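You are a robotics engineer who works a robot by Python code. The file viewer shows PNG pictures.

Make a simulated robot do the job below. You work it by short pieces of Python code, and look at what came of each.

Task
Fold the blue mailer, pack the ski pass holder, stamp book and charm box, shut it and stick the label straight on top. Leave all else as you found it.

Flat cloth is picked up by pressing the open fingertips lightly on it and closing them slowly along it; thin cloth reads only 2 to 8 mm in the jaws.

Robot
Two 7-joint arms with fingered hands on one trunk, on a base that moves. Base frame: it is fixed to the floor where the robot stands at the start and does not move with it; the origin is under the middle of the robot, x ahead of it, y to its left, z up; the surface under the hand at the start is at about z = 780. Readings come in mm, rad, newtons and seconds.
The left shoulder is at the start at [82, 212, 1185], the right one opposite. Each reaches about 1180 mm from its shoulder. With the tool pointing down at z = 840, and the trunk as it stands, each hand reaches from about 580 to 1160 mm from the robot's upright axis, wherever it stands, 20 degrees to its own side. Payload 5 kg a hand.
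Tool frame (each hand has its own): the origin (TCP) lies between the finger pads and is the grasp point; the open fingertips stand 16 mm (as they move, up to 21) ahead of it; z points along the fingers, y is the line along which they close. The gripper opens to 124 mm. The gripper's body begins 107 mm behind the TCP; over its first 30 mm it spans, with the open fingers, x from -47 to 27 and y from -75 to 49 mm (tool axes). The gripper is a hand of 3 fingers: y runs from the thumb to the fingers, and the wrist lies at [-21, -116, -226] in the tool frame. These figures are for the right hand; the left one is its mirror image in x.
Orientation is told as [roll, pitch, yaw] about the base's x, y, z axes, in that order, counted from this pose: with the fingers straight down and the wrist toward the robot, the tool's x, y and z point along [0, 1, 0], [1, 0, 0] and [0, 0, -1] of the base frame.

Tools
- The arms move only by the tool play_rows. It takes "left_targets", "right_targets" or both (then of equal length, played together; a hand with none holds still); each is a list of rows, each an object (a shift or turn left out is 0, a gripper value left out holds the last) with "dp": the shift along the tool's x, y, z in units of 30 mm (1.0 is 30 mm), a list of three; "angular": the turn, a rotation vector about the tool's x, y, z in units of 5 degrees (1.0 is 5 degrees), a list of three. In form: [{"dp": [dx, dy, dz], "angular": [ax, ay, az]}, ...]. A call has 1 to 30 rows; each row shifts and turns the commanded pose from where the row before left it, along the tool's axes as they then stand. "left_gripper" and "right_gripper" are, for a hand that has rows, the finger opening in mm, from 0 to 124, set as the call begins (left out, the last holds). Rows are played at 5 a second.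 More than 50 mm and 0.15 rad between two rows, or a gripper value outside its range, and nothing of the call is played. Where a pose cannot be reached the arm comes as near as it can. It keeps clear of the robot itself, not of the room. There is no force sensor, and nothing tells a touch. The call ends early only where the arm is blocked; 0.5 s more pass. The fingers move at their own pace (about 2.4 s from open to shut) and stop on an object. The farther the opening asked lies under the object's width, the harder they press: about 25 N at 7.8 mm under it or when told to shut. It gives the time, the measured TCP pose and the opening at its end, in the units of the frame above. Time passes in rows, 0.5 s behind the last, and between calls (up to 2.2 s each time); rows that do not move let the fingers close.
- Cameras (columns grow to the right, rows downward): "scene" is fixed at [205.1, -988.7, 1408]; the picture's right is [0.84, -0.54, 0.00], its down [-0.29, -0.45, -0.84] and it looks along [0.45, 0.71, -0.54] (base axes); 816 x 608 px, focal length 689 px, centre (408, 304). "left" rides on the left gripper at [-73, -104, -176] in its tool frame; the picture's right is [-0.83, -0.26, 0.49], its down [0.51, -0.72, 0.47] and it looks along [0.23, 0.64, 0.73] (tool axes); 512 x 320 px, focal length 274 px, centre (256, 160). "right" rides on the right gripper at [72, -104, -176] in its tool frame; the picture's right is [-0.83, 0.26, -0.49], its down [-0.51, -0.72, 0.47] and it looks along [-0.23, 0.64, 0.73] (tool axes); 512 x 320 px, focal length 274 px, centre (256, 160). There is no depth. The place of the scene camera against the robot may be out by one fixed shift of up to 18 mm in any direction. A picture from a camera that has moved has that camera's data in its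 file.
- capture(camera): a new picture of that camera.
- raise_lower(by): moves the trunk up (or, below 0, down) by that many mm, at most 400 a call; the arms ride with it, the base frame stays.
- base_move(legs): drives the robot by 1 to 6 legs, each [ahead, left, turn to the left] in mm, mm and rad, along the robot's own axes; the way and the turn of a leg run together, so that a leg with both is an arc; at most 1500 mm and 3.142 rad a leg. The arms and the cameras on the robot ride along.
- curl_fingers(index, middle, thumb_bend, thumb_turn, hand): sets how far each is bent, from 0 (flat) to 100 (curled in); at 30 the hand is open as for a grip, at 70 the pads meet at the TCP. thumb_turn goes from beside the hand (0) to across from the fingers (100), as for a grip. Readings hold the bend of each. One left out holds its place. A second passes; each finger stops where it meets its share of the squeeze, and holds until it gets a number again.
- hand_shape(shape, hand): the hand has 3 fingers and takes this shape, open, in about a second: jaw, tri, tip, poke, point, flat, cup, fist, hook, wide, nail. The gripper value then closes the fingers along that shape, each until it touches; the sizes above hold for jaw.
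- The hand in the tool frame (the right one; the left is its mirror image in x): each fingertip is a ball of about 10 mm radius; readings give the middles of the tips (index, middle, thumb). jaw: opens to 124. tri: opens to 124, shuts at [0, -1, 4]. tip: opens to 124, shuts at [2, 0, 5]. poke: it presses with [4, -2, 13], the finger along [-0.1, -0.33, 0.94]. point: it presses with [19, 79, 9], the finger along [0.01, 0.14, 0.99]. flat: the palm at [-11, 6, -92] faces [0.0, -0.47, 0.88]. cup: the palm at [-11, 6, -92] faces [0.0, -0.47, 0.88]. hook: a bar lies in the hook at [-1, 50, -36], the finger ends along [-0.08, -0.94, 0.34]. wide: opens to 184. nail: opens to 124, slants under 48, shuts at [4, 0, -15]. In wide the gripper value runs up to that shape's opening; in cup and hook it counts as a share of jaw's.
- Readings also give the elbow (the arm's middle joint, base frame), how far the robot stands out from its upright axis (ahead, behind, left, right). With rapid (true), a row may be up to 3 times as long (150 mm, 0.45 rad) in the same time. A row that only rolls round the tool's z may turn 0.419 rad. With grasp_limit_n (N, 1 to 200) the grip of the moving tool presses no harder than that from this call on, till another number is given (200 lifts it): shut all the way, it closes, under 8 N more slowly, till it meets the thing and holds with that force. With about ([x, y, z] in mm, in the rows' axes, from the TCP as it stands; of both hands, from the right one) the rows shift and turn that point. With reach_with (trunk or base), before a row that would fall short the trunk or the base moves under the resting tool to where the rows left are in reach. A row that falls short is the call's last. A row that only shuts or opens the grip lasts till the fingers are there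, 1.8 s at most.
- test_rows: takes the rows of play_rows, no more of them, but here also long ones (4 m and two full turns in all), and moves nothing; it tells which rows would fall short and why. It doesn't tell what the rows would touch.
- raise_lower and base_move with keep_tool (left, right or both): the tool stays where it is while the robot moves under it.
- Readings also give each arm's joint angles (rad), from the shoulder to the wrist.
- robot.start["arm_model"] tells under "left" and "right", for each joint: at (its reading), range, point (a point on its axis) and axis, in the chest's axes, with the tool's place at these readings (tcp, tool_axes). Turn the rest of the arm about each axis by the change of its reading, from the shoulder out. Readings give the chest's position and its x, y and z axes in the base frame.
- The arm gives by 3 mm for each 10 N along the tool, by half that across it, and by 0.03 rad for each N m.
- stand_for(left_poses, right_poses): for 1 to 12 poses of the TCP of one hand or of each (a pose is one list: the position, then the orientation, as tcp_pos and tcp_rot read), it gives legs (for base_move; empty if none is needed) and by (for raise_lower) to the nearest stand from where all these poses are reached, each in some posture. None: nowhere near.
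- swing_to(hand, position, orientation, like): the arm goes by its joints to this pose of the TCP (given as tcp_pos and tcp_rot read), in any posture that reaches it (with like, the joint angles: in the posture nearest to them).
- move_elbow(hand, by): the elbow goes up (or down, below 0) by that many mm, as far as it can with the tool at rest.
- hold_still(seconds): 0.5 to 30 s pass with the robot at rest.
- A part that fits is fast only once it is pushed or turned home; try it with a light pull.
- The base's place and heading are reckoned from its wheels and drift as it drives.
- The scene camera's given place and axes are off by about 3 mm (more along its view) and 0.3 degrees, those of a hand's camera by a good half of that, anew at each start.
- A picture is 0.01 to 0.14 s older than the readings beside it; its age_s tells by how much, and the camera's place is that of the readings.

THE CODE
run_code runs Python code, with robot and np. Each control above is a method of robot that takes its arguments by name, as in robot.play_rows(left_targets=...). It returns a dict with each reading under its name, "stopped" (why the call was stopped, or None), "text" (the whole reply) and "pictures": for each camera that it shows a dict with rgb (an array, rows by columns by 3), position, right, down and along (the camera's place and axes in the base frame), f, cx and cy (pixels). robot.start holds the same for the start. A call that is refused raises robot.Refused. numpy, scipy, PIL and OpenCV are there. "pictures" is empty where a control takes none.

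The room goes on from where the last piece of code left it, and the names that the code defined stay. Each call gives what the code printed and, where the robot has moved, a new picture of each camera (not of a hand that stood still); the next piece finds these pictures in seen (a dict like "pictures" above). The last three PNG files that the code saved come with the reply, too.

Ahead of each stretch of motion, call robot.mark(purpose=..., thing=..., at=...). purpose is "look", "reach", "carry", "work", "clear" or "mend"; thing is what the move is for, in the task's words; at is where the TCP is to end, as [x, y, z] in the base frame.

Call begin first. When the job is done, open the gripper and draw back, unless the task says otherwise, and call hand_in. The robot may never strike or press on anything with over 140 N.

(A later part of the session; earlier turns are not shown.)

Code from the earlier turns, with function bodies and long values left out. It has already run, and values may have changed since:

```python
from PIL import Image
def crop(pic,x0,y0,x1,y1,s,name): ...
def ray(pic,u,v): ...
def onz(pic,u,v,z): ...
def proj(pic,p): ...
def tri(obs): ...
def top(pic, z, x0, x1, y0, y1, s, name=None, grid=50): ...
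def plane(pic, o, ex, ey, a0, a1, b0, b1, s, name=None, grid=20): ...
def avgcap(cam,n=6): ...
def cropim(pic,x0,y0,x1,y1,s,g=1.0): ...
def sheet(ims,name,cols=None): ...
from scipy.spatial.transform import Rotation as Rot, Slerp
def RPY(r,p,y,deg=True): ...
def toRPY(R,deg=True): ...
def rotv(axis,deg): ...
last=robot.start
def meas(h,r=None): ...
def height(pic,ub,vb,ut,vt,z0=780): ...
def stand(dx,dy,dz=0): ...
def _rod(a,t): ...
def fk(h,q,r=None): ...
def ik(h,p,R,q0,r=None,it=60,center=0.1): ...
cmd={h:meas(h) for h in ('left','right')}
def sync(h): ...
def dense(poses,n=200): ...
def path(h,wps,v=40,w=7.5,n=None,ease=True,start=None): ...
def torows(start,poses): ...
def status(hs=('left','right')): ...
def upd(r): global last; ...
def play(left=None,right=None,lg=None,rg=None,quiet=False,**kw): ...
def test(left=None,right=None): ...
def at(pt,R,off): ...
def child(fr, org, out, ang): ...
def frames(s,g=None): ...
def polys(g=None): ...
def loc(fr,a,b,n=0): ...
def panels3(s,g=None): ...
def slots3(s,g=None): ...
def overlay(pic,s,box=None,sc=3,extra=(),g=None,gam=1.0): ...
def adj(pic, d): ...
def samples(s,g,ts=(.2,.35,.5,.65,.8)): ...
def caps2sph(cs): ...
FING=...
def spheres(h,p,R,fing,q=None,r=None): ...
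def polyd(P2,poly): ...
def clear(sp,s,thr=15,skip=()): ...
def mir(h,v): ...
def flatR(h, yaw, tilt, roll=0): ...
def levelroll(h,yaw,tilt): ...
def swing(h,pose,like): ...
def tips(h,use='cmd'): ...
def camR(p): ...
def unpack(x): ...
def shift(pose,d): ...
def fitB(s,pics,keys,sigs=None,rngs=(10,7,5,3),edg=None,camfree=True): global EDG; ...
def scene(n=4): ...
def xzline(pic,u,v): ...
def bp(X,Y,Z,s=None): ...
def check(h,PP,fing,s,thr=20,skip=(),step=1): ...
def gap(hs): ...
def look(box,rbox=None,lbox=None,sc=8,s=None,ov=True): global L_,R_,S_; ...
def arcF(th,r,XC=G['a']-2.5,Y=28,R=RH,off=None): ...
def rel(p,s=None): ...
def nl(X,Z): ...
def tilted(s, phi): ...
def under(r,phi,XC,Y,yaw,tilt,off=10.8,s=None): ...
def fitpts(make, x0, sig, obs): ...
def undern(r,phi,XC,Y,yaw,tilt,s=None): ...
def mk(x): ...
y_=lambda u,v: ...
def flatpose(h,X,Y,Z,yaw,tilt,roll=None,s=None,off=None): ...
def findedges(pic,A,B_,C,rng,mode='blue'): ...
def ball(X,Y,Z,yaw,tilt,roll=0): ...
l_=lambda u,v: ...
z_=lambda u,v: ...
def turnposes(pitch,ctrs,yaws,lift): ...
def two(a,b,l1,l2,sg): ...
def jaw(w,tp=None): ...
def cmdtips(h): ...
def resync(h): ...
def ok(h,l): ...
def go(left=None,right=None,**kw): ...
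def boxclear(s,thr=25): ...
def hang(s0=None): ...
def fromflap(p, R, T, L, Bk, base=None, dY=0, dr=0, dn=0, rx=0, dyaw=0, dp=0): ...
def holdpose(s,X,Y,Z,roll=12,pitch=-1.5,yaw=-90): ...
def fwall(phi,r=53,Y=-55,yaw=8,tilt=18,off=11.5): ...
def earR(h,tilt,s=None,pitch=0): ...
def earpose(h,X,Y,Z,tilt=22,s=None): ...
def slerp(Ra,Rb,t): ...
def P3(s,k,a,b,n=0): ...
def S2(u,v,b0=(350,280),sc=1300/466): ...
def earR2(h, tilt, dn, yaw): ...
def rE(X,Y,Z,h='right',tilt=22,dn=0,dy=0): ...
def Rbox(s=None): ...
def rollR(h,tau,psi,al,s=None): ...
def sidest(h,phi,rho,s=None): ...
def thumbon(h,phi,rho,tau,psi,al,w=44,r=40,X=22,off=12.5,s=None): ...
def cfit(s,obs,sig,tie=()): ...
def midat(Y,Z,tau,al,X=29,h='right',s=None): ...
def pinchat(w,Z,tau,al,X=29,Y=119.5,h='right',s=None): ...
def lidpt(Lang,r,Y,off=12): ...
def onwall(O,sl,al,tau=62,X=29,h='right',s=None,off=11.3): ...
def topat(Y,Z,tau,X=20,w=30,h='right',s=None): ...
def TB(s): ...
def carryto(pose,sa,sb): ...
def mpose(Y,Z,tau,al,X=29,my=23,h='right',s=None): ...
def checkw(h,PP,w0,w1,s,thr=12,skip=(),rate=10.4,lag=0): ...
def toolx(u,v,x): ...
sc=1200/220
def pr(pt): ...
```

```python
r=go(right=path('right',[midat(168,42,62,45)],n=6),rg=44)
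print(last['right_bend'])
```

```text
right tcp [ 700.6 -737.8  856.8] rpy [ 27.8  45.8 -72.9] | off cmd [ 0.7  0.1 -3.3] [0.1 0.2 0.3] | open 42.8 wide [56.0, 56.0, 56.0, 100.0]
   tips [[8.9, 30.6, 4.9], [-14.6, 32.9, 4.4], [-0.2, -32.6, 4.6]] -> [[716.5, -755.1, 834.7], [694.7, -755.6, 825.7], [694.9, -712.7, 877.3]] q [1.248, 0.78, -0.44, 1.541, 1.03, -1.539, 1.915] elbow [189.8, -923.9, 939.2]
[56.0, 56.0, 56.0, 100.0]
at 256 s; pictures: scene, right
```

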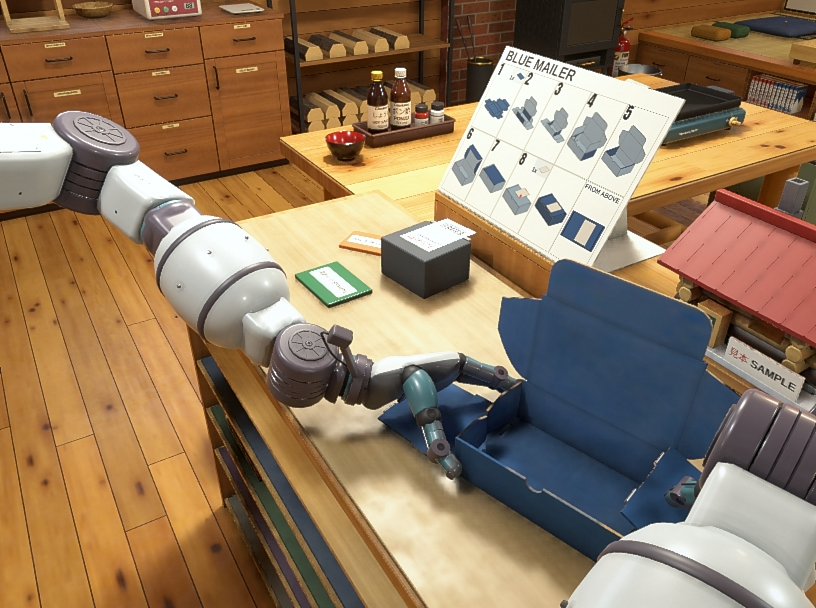

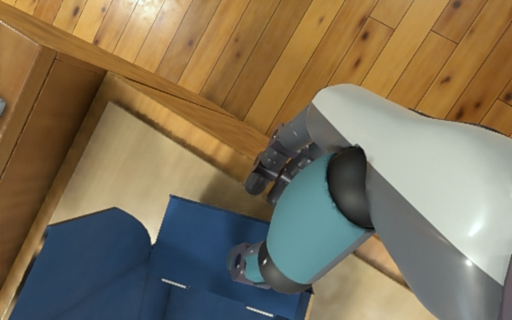

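```python
W=[onwall(53,52,45),onwall(66,52,38),onwall(78,51,31),onwall(90,49,24),midat(119.5,44,62,20)]
PP=path('right',W,v=11,w=4.5,ease=False)+path('right',[midat(119.5,36,62,15),midat(119.5,29,62,10)],v=7,w=3,ease=False,start=W[-1])
go(right=PP,quiet=True)
go(right=path('right',[pinchat(31,25,62,7)],n=3,ease=False),rg=31,quiet=True)
go(right=path('right',[pinchat(18,23,62,5)],n=2,ease=False),rg=18,quiet=True)
p0=pinchat(7,22,62,3)
r=go(right=path('right',[p0],n=3,ease=False)+[p0]*4,rg=0,grasp_limit_n=45)
print([rel(t) for t in tips('right','meas')])
B=sidest('right',90,180)
L_=avgcap('left',6);R_=avgcap('right',6)
cropim(L_,320,160,470,310,8,.7).save('c.png');cropim(R_,135,150,275,260,9,.7).save('b.png')
L1,R1=L_,R_
```

```text
right tcp [ 687.  -691.6  822.2] rpy [ 27.8   3.7 -73.1] | off cmd [0.9 1.  0.1] [-0.   0.2 -0. ] | open 10.4 wide [70.0, 69.0, 67.0, 100.0]
   tips [[8.7, 11.5, 3.5], [-14.8, 11.8, 4.1], [0.3, -11.8, 3.2]] -> [[699.3, -699.9, 822.4], [679.5, -705.5, 810.9], [685.2, -679.7, 820.3]] q [1.306, 0.759, -0.829, 1.806, 0.321, -1.66, 2.105] elbow [205.1, -909.1, 936.8]
[array([  7.1, 117.5,  34.8]), array([ 27.6, 117.2,  23.3]), array([14.7, 94. , 32.3])]
at 263 s; pictures: scene, right, c.png, b.png
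```

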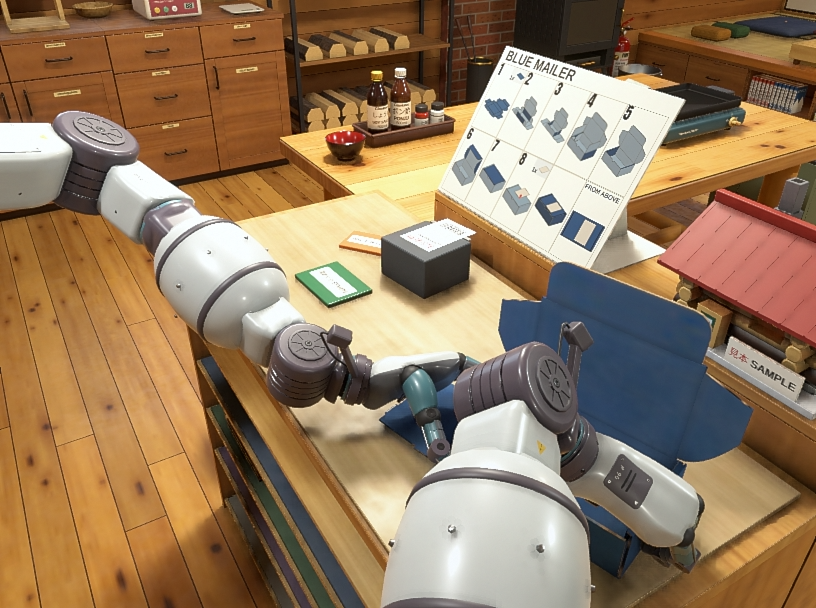

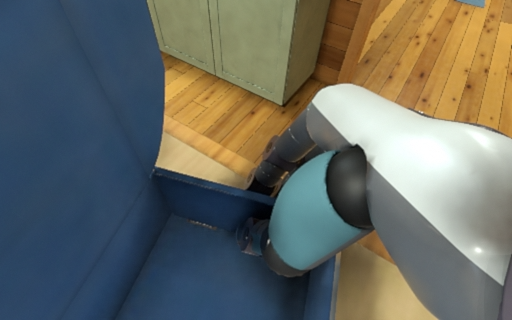

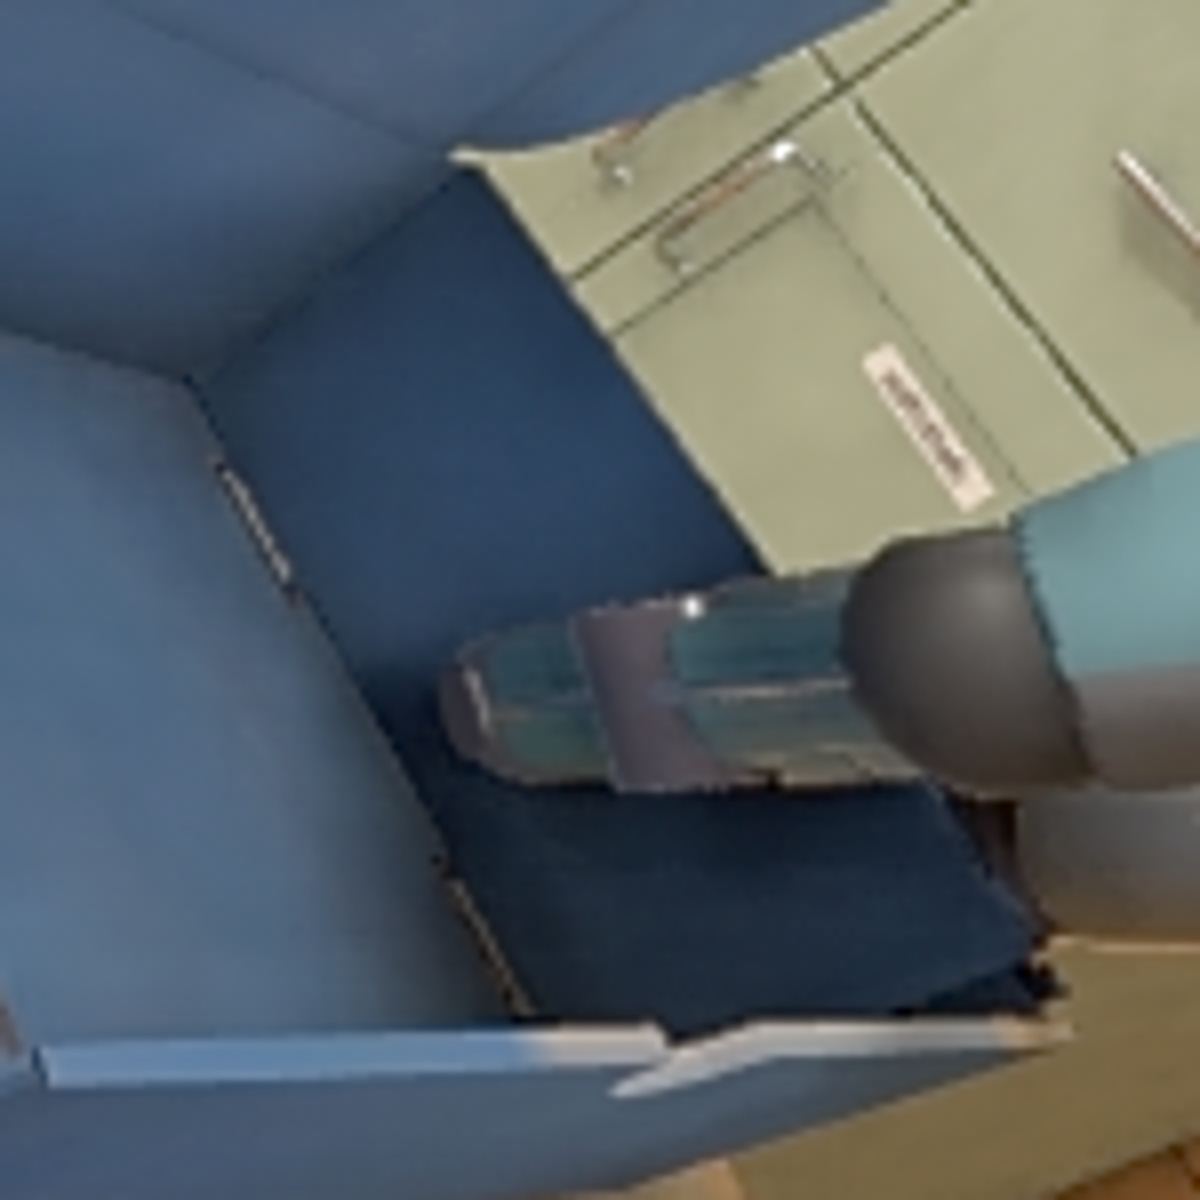

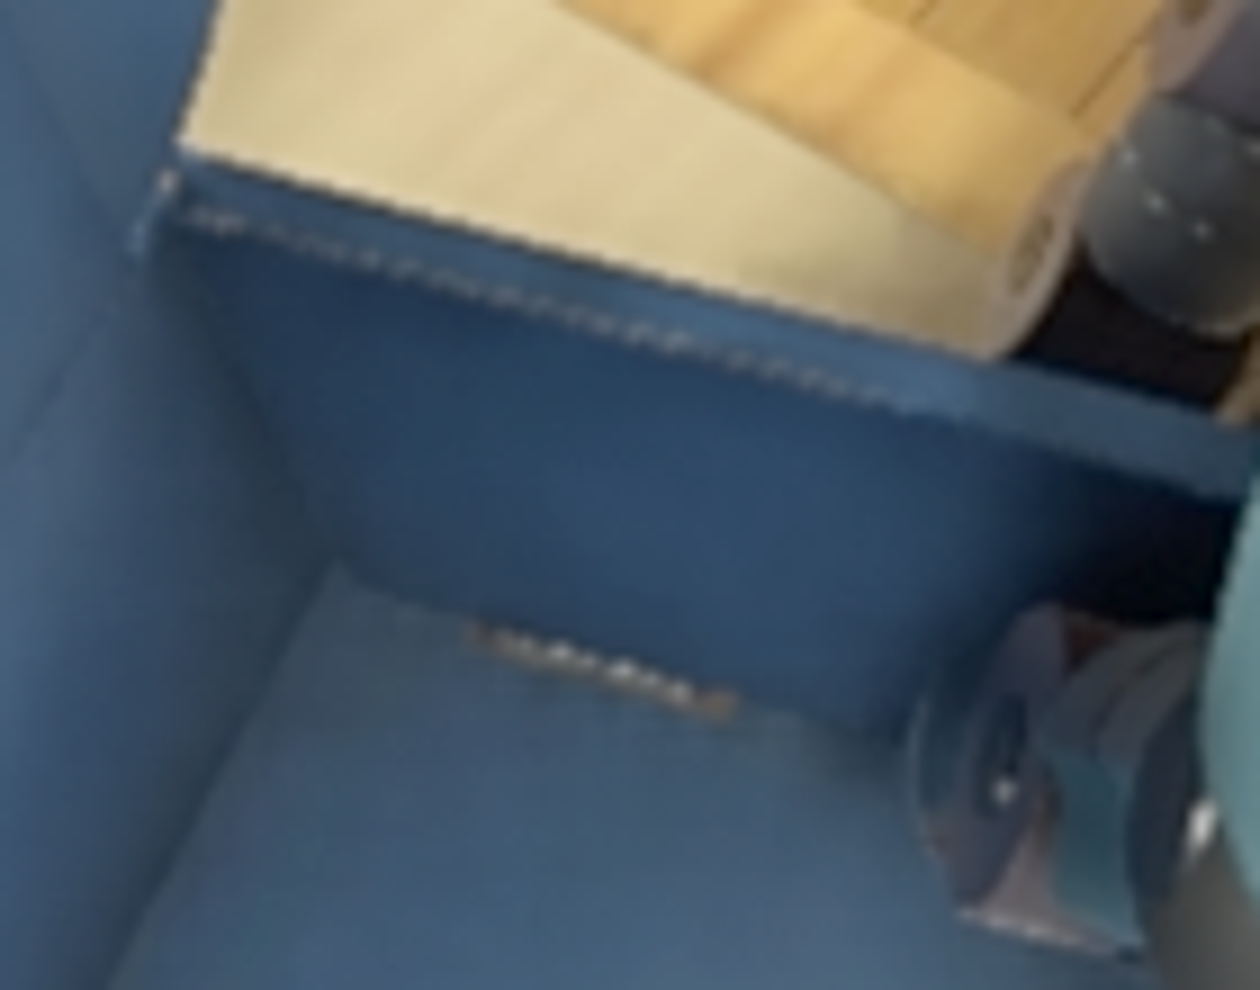

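```python
def rollpin(p0,dal,dz,h='right'):
    k=1 if h=='right' else -1;ax=frames(B)['base'][1];Q=Rot.from_rotvec(ax*np.radians(-dal*k)).as_matrix()
    c=p0[0]+p0[1]@np.array([0,0,3.]);return (c+Q@(p0[0]-c)+[0,0,dz],Q@p0[1])
p1=rollpin(p0,-17,-6);print(toRPY(p1[1]),toRPY(rollR('right',62,0,-14)))
PP=path('right',[rollpin(p0,-3,-5),p1],v=2.5,w=3,ease=False);print(len(PP))
robot.mark(purpose='work',thing='blue mailer right inner wall tabs',at=[float(v) for v in p1[0]])
r=go(left=[cmd['left']],right=PP+[p1]*2,lg=135)
print([rel(t) for t in tips('right','meas')])
L_=avgcap('left',6);R_=avgcap('right',6)
cropim(L_,320,160,470,310,8,.7).save('c.png');cropim(R_,135,130,275,240,9,.7).save('b.png')
L2,R2=L_,R_
```

```text
[ 28.  -13.3 -73.1] [ 28.  -13.3 -73.1]
7
left tcp [ 640.6 -491.2  817.3] rpy [-68.1   0.1  16.6] | off cmd [-1.6  0.9 -1.4] [-0.1  0.  -0.1] | open 136.4 wide [29.0, 28.0, 38.0, 97.0]
   tips [[-9.4, 77.1, 0.3], [15.1, 76.5, 0.7], [-0.3, -74.5, 0.1]] -> [[715.6, -472.8, 825.8], [712.5, -464.6, 802.9], [569.3, -512.7, 817.6]] q [1.808, 0.604, -1.85, 1.799, 2.8, 0.667, -0.021] elbow [328.1, 67.7, 1052.5]
right tcp [ 685.3 -690.1  820.3] rpy [ 28.3 -12.8 -73.2] | off cmd [-0.6  1.7  4.3] [ 0.6 -0.1 -0.1] | open 11.3 wide [68.0, 70.0, 67.0, 100.0]
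   tips [[9.0, 14.0, 4.5], [-17.0, 12.4, 4.0], [1.6, -9.6, 1.5]] -> [[698.8, -700.2, 823.7], [677.0, -707.9, 811.8], [684.7, -680.6, 817.6]] q [1.326, 0.728, -0.969, 1.819, 0.033, -1.738, 2.096] elbow [214.4, -895.1, 932.2]
[array([  7.6, 117.6,  36. ]), array([ 30.7, 118.8,  24.1]), array([15.5, 94.8, 29.7])]
at 265 s; pictures: scene, right, left, c.png, b.png
```

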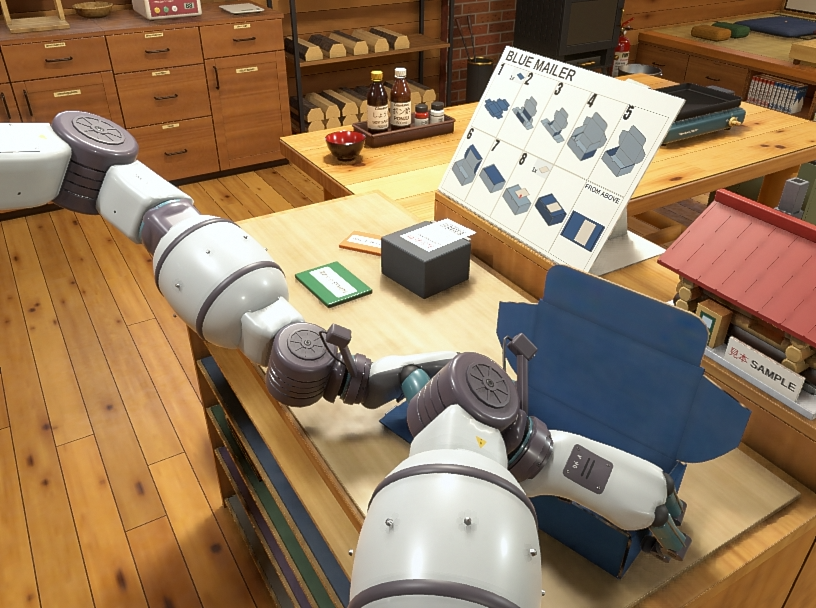

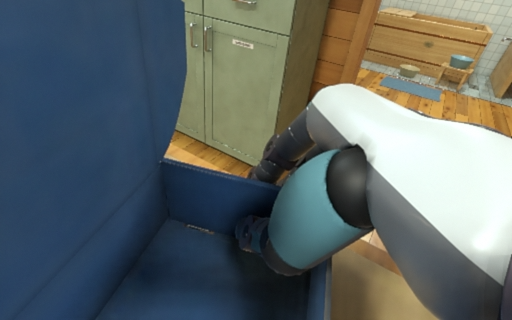

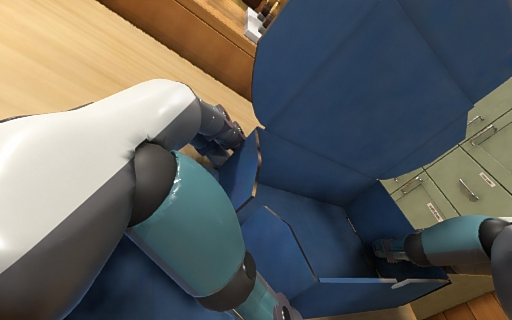

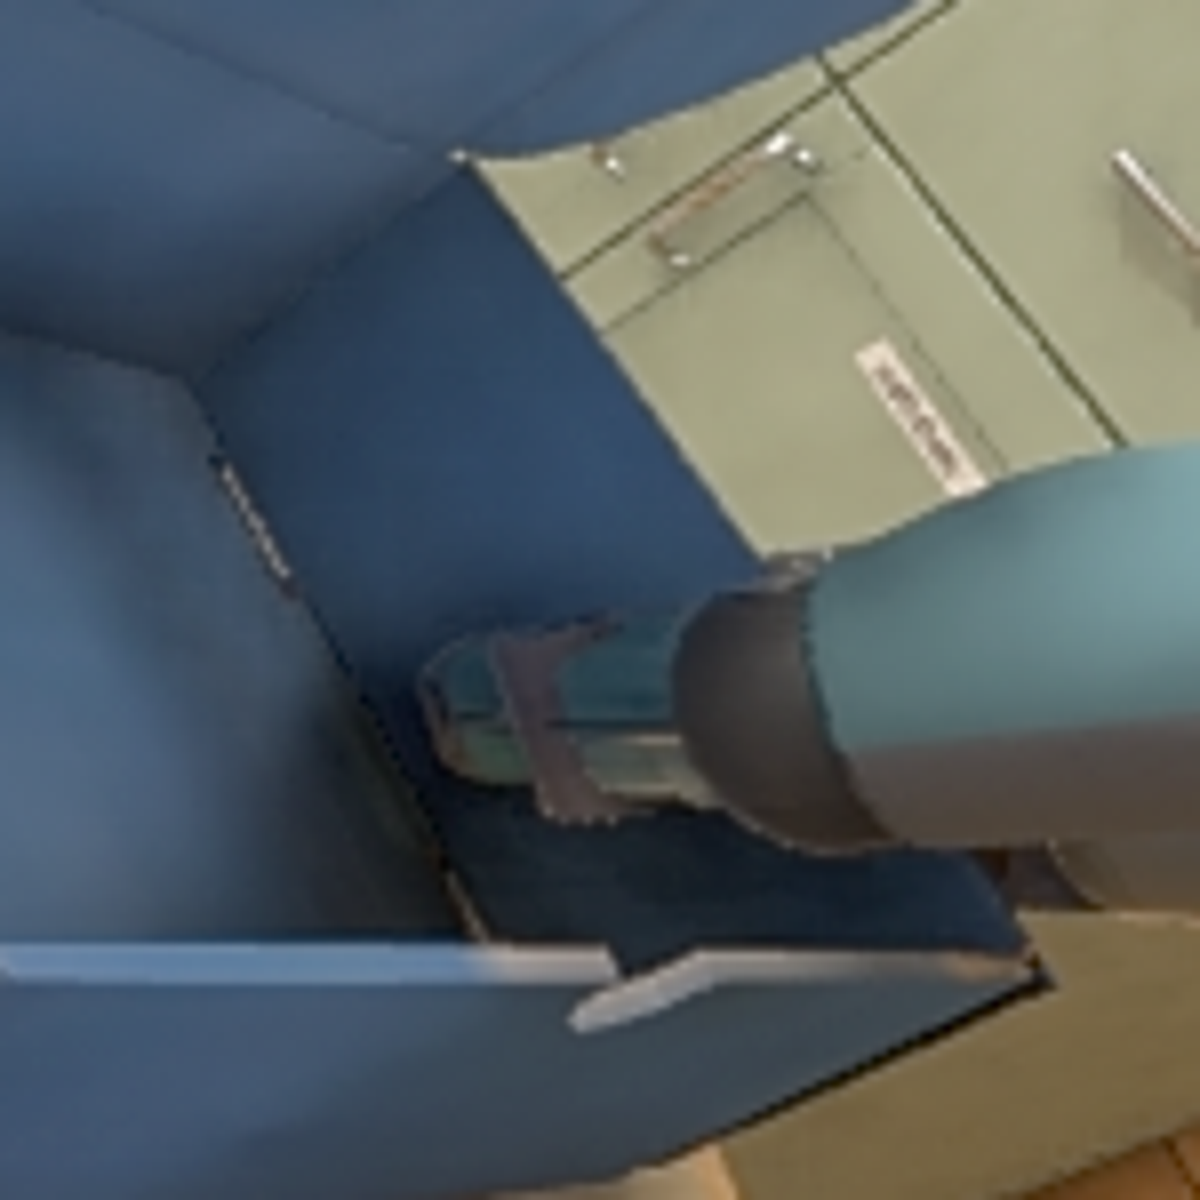

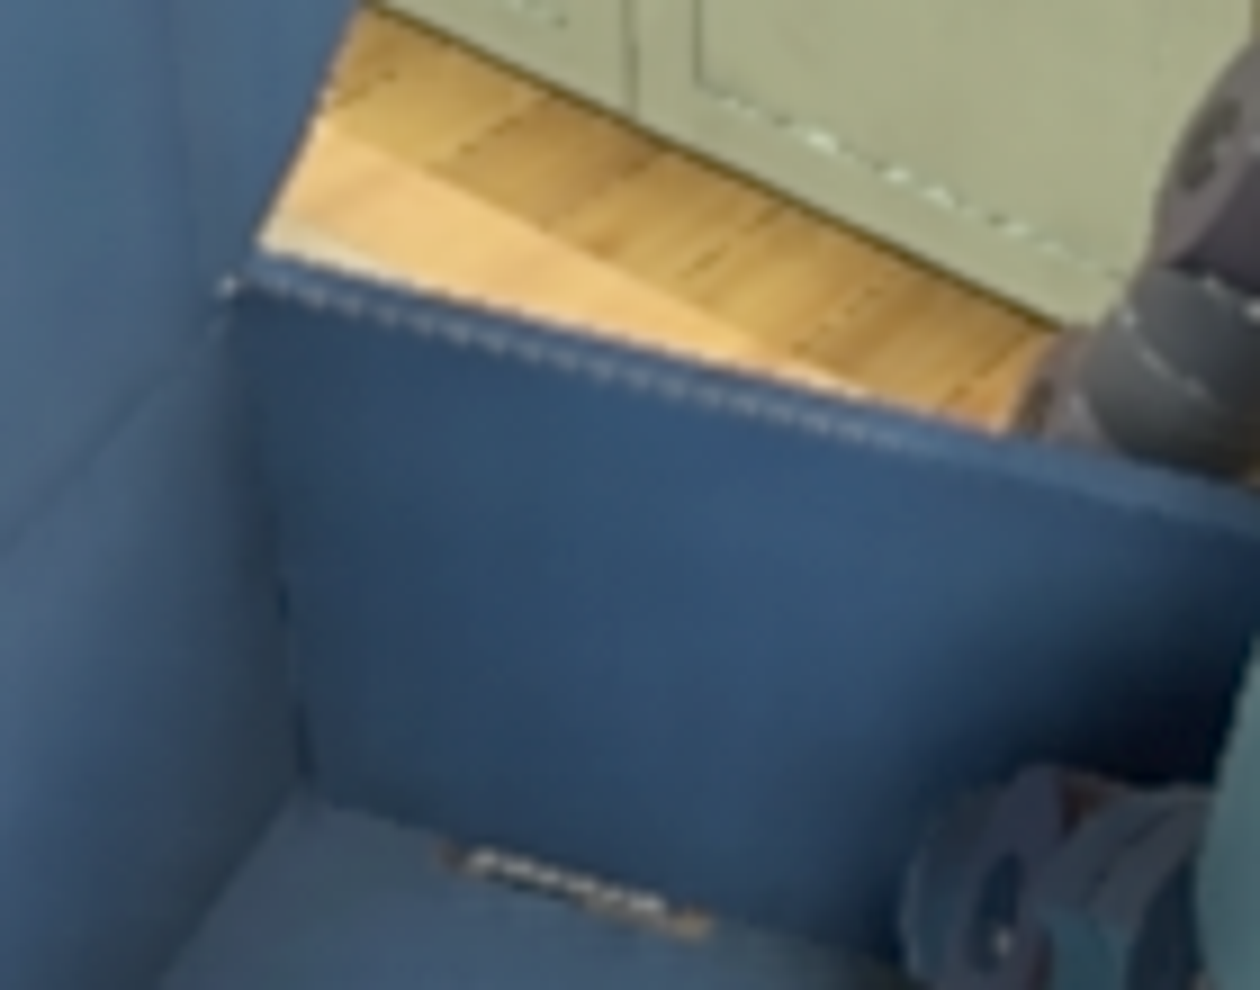

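```python
import matplotlib
```

```text
Traceback (most recent call last):
  File "code157", line 1, in <module>
    import matplotlib
ModuleNotFoundError: No module named 'matplotlib'
at 265 s; pictures: none, as the robot has not moved
```

```python
def prof(pic,X0,X1,s,Yc=101,rng=6,step=.25,Z=0):
    a=proj(pic,bp(X0,Yc,Z,s));b=proj(pic,bp(X1,Yc,Z,s));t=(b-a)/np.linalg.norm(b-a);n=np.array([t[1],-t[0]])
    up=proj(pic,bp((X0+X1)/2,Yc,Z+1,s))-proj(pic,bp((X0+X1)/2,Yc,Z,s));out=proj(pic,bp((X0+X1)/2,Yc+1,Z,s))-proj(pic,bp((X0+X1)/2,Yc,Z,s))
    if n@up<0:n=-n
    H,W=pic['rgb'].shape[:2];yy,xx=np.mgrid[:H,:W];P=np.stack([xx+.5,yy+.5],-1)-a
    u=P@t;v=P@n;m=(u>0)&(u<np.linalg.norm(b-a))&(np.abs(v)<rng)
    vs=np.arange(-rng+.5,rng-.4,step);w=np.exp(-((v[m][None]-vs[:,None])/.2)**2/2);I=pic['rgb'][m].astype(float)
    return vs,(w@I)/w.sum(1)[:,None],(n@up,n@out)
def plotp(ps,fn):
    im=Image.new('RGB',(1200,700),'white');from PIL import ImageDraw;d=ImageDraw.Draw(im)
    for x in range(-6,7): d.line([(600+x*95,0),(600+x*95,700)],fill=(220,220,220));d.text((600+x*95,5),str(x),fill='black')
    for j,(nm,(vs,I,sc),col) in enumerate(ps):
        d.line([(600+v*95,690-i*5) for v,i in zip(vs,I[:,0])],fill=col,width=3);d.line([(600+v*95,690-i*5) for v,i in zip(vs,I[:,2])],fill=col,width=1);d.text((10,30+15*j),nm+' %.2f %.2f'%sc,fill=col)
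    im.save(fn)
plotp([('L1 tab',prof(L1,-43,-28,B),'red'),('L2 tab',prof(L2,-43,-28,B),'blue'),('L1 off',prof(L1,-17,0,B),'orange'),('L2 off',prof(L2,-17,0,B),'green')],'a.png')
plotp([('R1 tab',prof(R1,-43,-28,B),'red'),('R2 tab',prof(R2,-43,-28,B),'blue'),('R1 off',prof(R1,-19,-8,B),'orange'),('R2 off',prof(R2,-19,-8,B),'green')],'b.png')
```

```text
at 265 s; pictures: a.png, b.png
```

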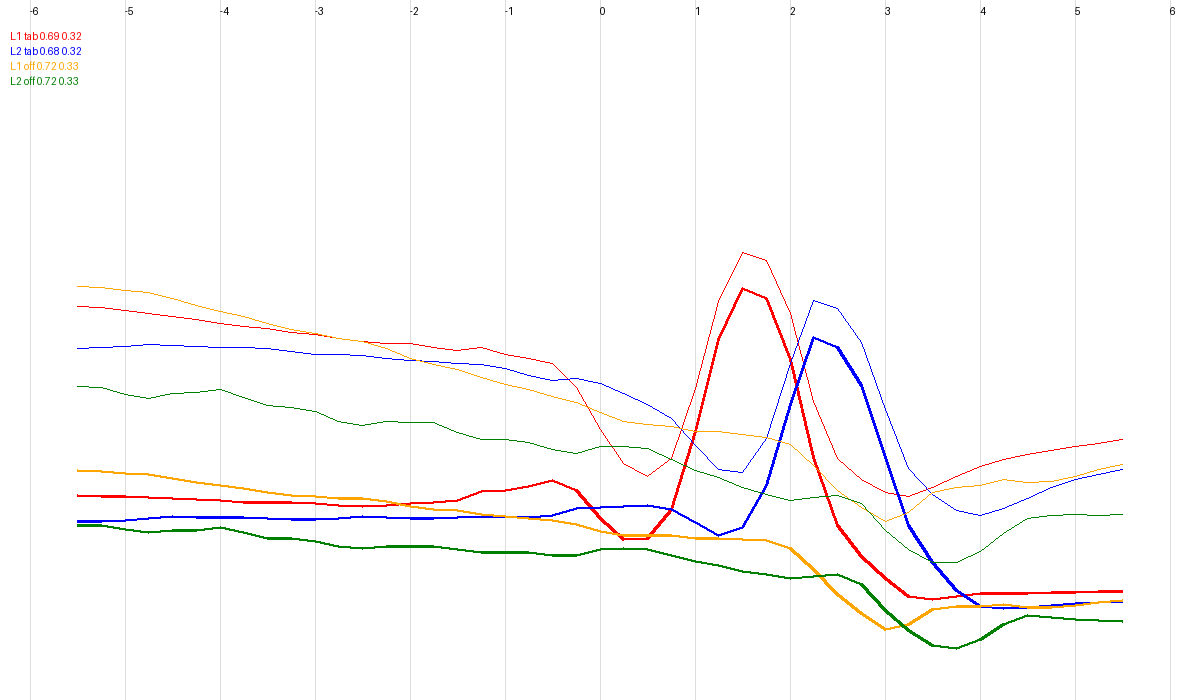

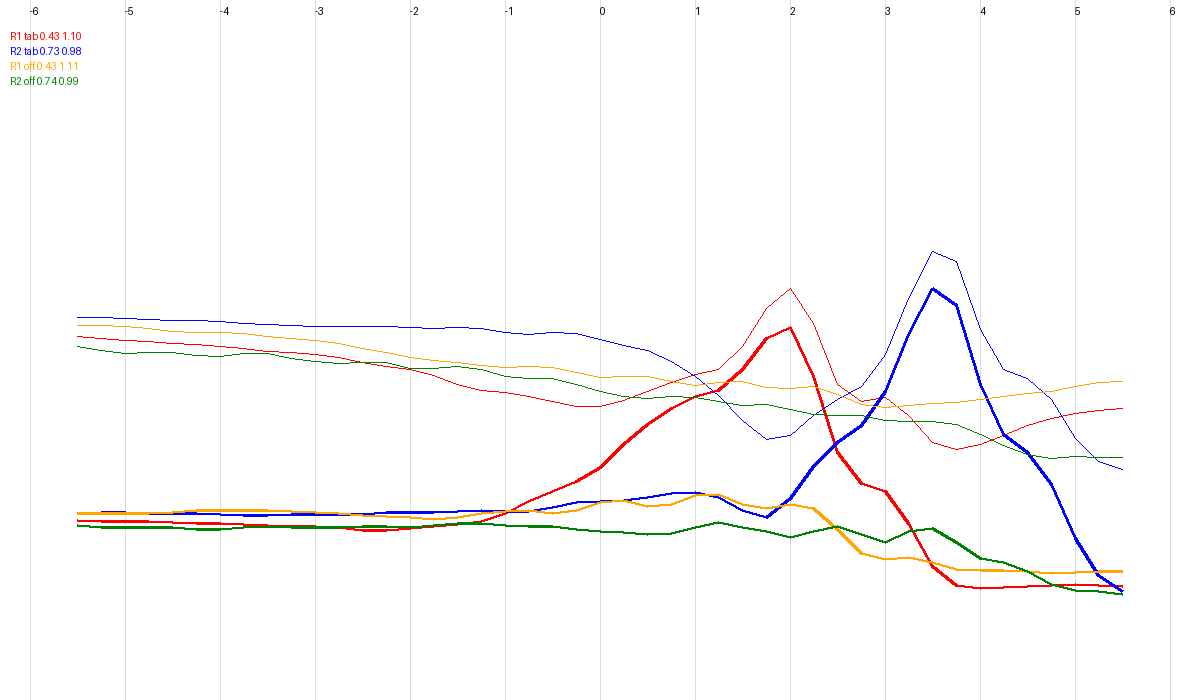

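```python
p2=rollpin(p0,-17,-9)
r=go(right=path('right',[p2],n=3,ease=False)+[p2]*2,rg=0,grasp_limit_n=16)
print([rel(t) for t in tips('right','meas')])
L3=avgcap('left',6);R3=avgcap('right',6)
cropim(R3,135,130,275,240,9,.7).save('b.png')
plotp([('L2 tab',prof(L2,-43,-28,B),'red'),('L3 tab',prof(L3,-43,-28,B),'blue'),('L2 off',prof(L2,-17,0,B),'orange'),('L3 off',prof(L3,-17,0,B),'green')],'a.png')
plotp([('R2 tab',prof(R2,-43,-28,B),'red'),('R3 tab',prof(R3,-43,-28,B),'blue'),('R2 off',prof(R2,-19,-8,B),'orange'),('R3 off',prof(R3,-19,-8,B),'green')],'c.png')
```

```text
right tcp [ 685.6 -690.5  819.9] rpy [ 28.4 -13.1 -73.2] | off cmd [-0.3  1.3  6.9] [ 0.4 -0.3 -0. ] | open 11.4 wide [68.0, 70.0, 67.0, 100.0]
   tips [[8.1, 13.7, 5.2], [-15.0, 11.8, 2.6], [1.2, -11.2, 1.9]] -> [[698.7, -700.6, 822.3], [678.1, -707.0, 813.4], [684.4, -679.7, 816.3]] q [1.325, 0.728, -0.969, 1.817, 0.028, -1.737, 2.098] elbow [216.4, -896.8, 931.7]
[array([  7.9, 118. ,  34.6]), array([ 29.4, 118.2,  25.7]), array([15.5, 93.9, 28.4])]
at 266 s; pictures: scene, b.png, a.png, c.png
```

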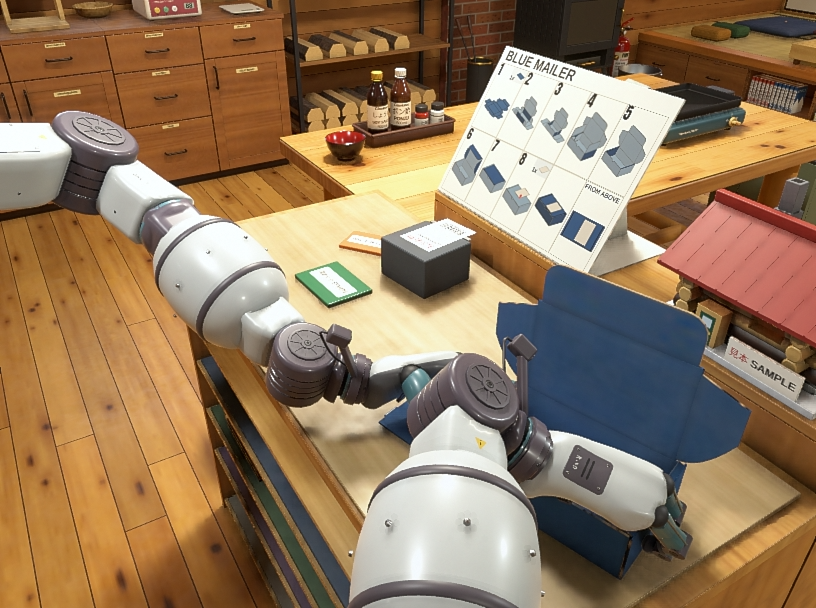

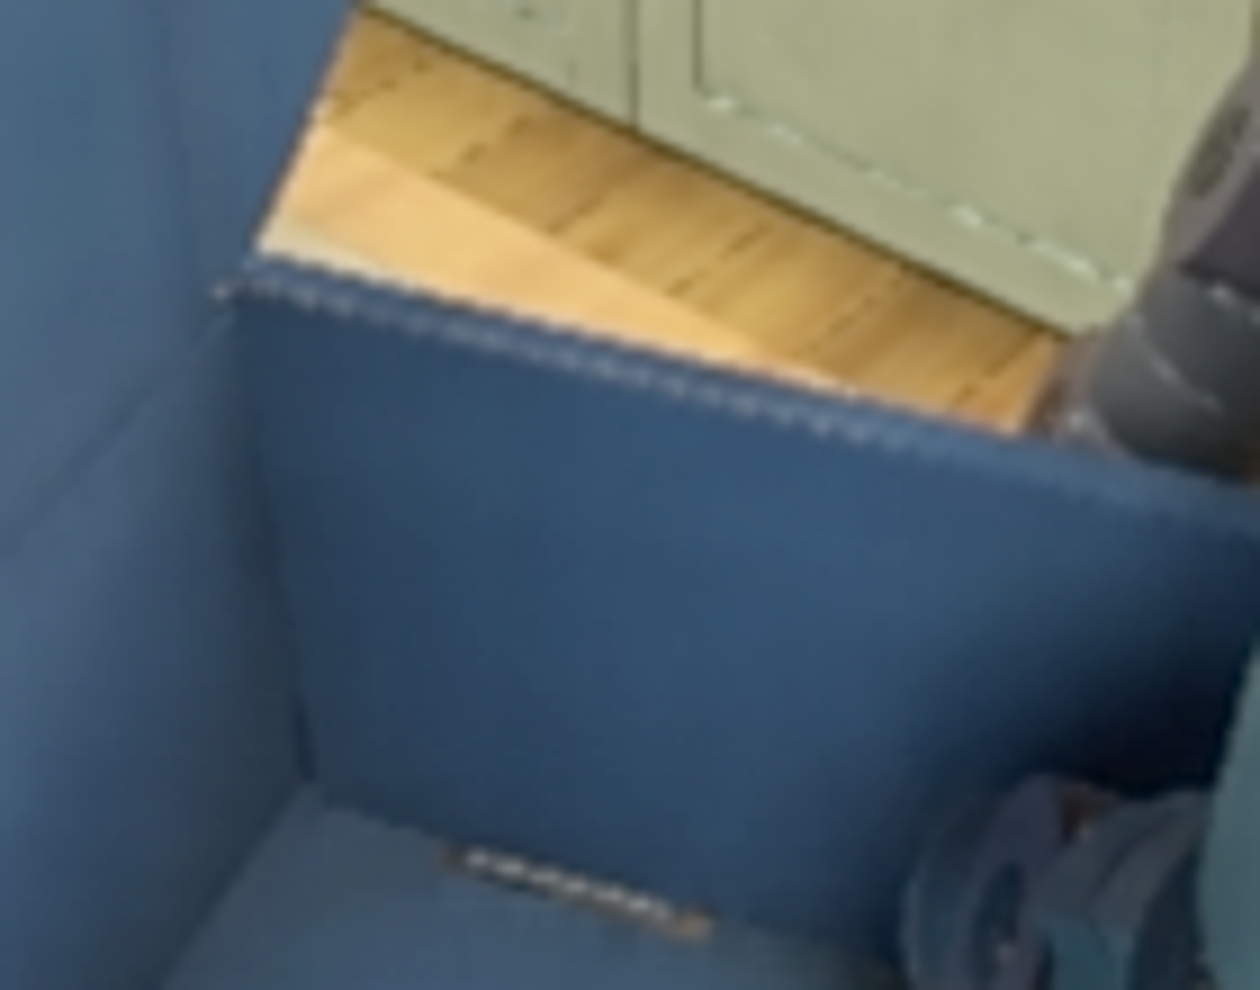

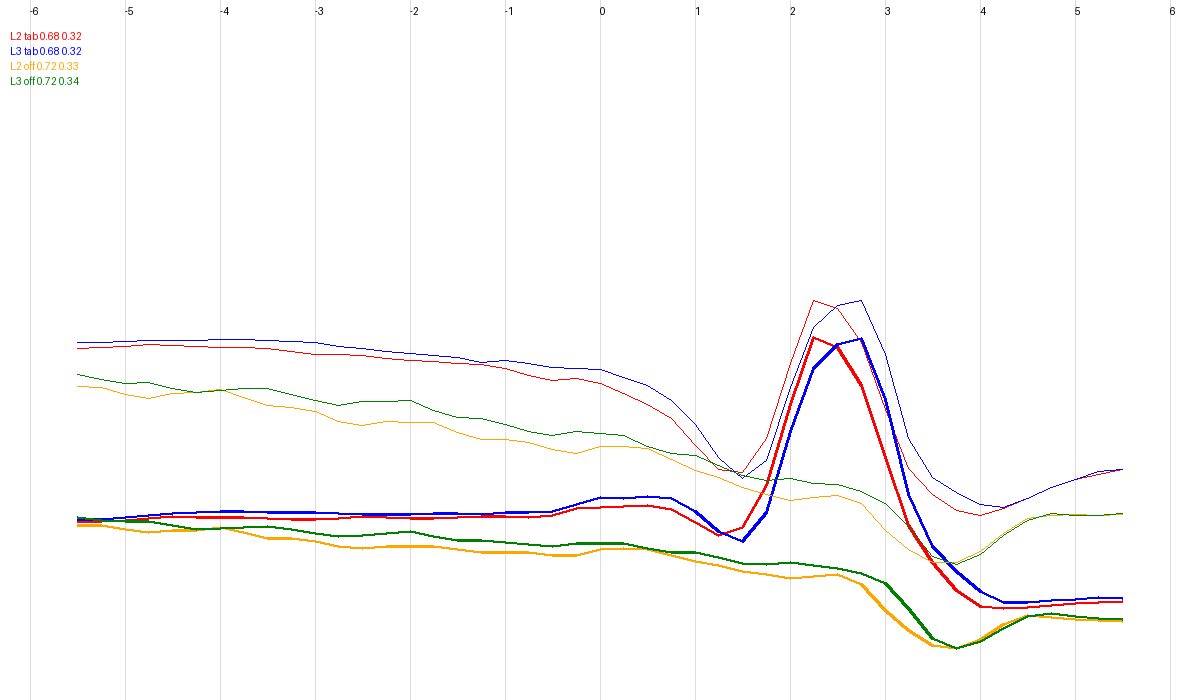

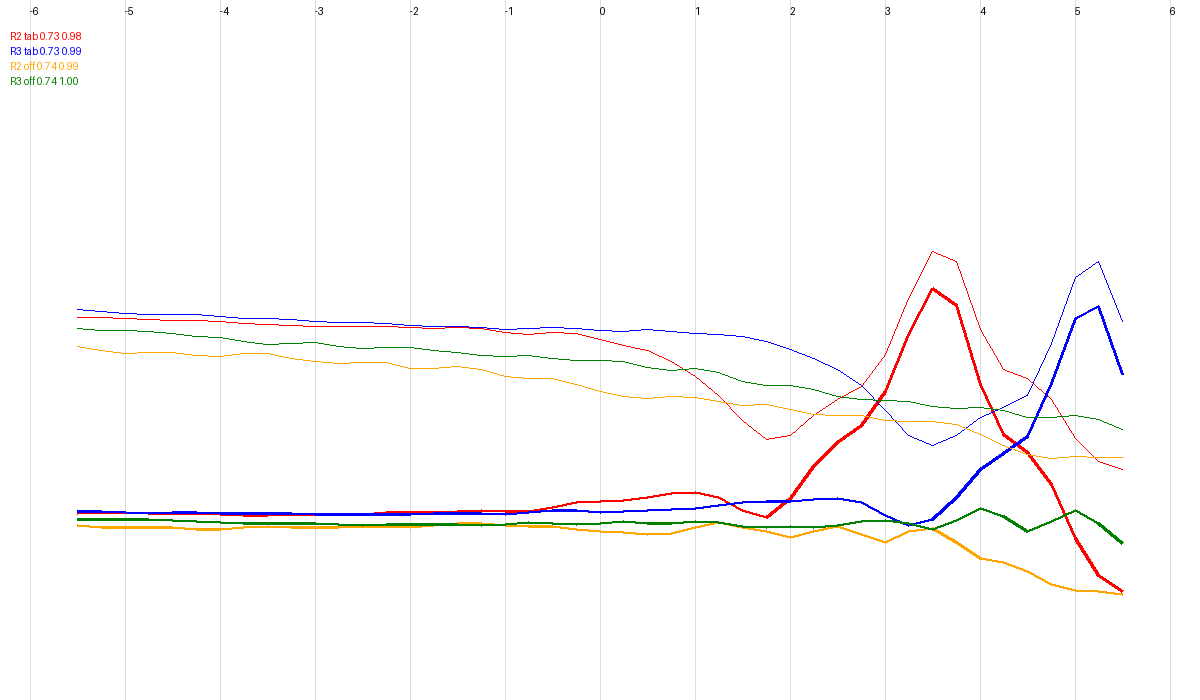

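```python
r=go(right=[p2]*4,rg=7)
print([rel(t) for t in tips('right','meas')])
L4=avgcap('left',6);R4=avgcap('right',6)
cropim(R4,135,130,275,240,9,.7).save('b.png')
plotp([('L3 tab',prof(L3,-43,-28,B,Yc=104),'red'),('L4 tab',prof(L4,-43,-28,B,Yc=104),'blue'),('L3 off',prof(L3,-17,0,B,Yc=104),'orange'),('L4 off',prof(L4,-17,0,B,Yc=104),'green')],'a.png')
plotp([('R3 tab',prof(R3,-43,-28,B,Yc=104),'red'),('R4 tab',prof(R4,-43,-28,B,Yc=104),'blue'),('R3 off',prof(R3,-19,-8,B,Yc=104),'orange'),('R4 off',prof(R4,-19,-8,B,Yc=104),'green')],'c.png')
```

```text
right tcp [ 685.8 -691.6  820.2] rpy [ 28.4 -13.1 -73.2] | off cmd [-0.1  0.2  7.2] [ 0.4 -0.3 -0.1] | open 11.9 wide [68.0, 70.0, 66.0, 100.0]
   tips [[9.0, 14.1, 4.9], [-15.0, 11.8, 2.6], [1.3, -12.5, 1.6]] -> [[699.6, -701.8, 823.4], [678.3, -708.1, 813.7], [684.2, -679.6, 816.6]] q [1.325, 0.728, -0.969, 1.817, 0.028, -1.737, 2.098] elbow [216.4, -896.8, 931.7]
[array([  7.4, 119.4,  35.7]), array([ 29.6, 119.3,  26. ]), array([15.7, 93.7, 28.7])]
at 267 s; pictures: scene, b.png, a.png, c.png
```

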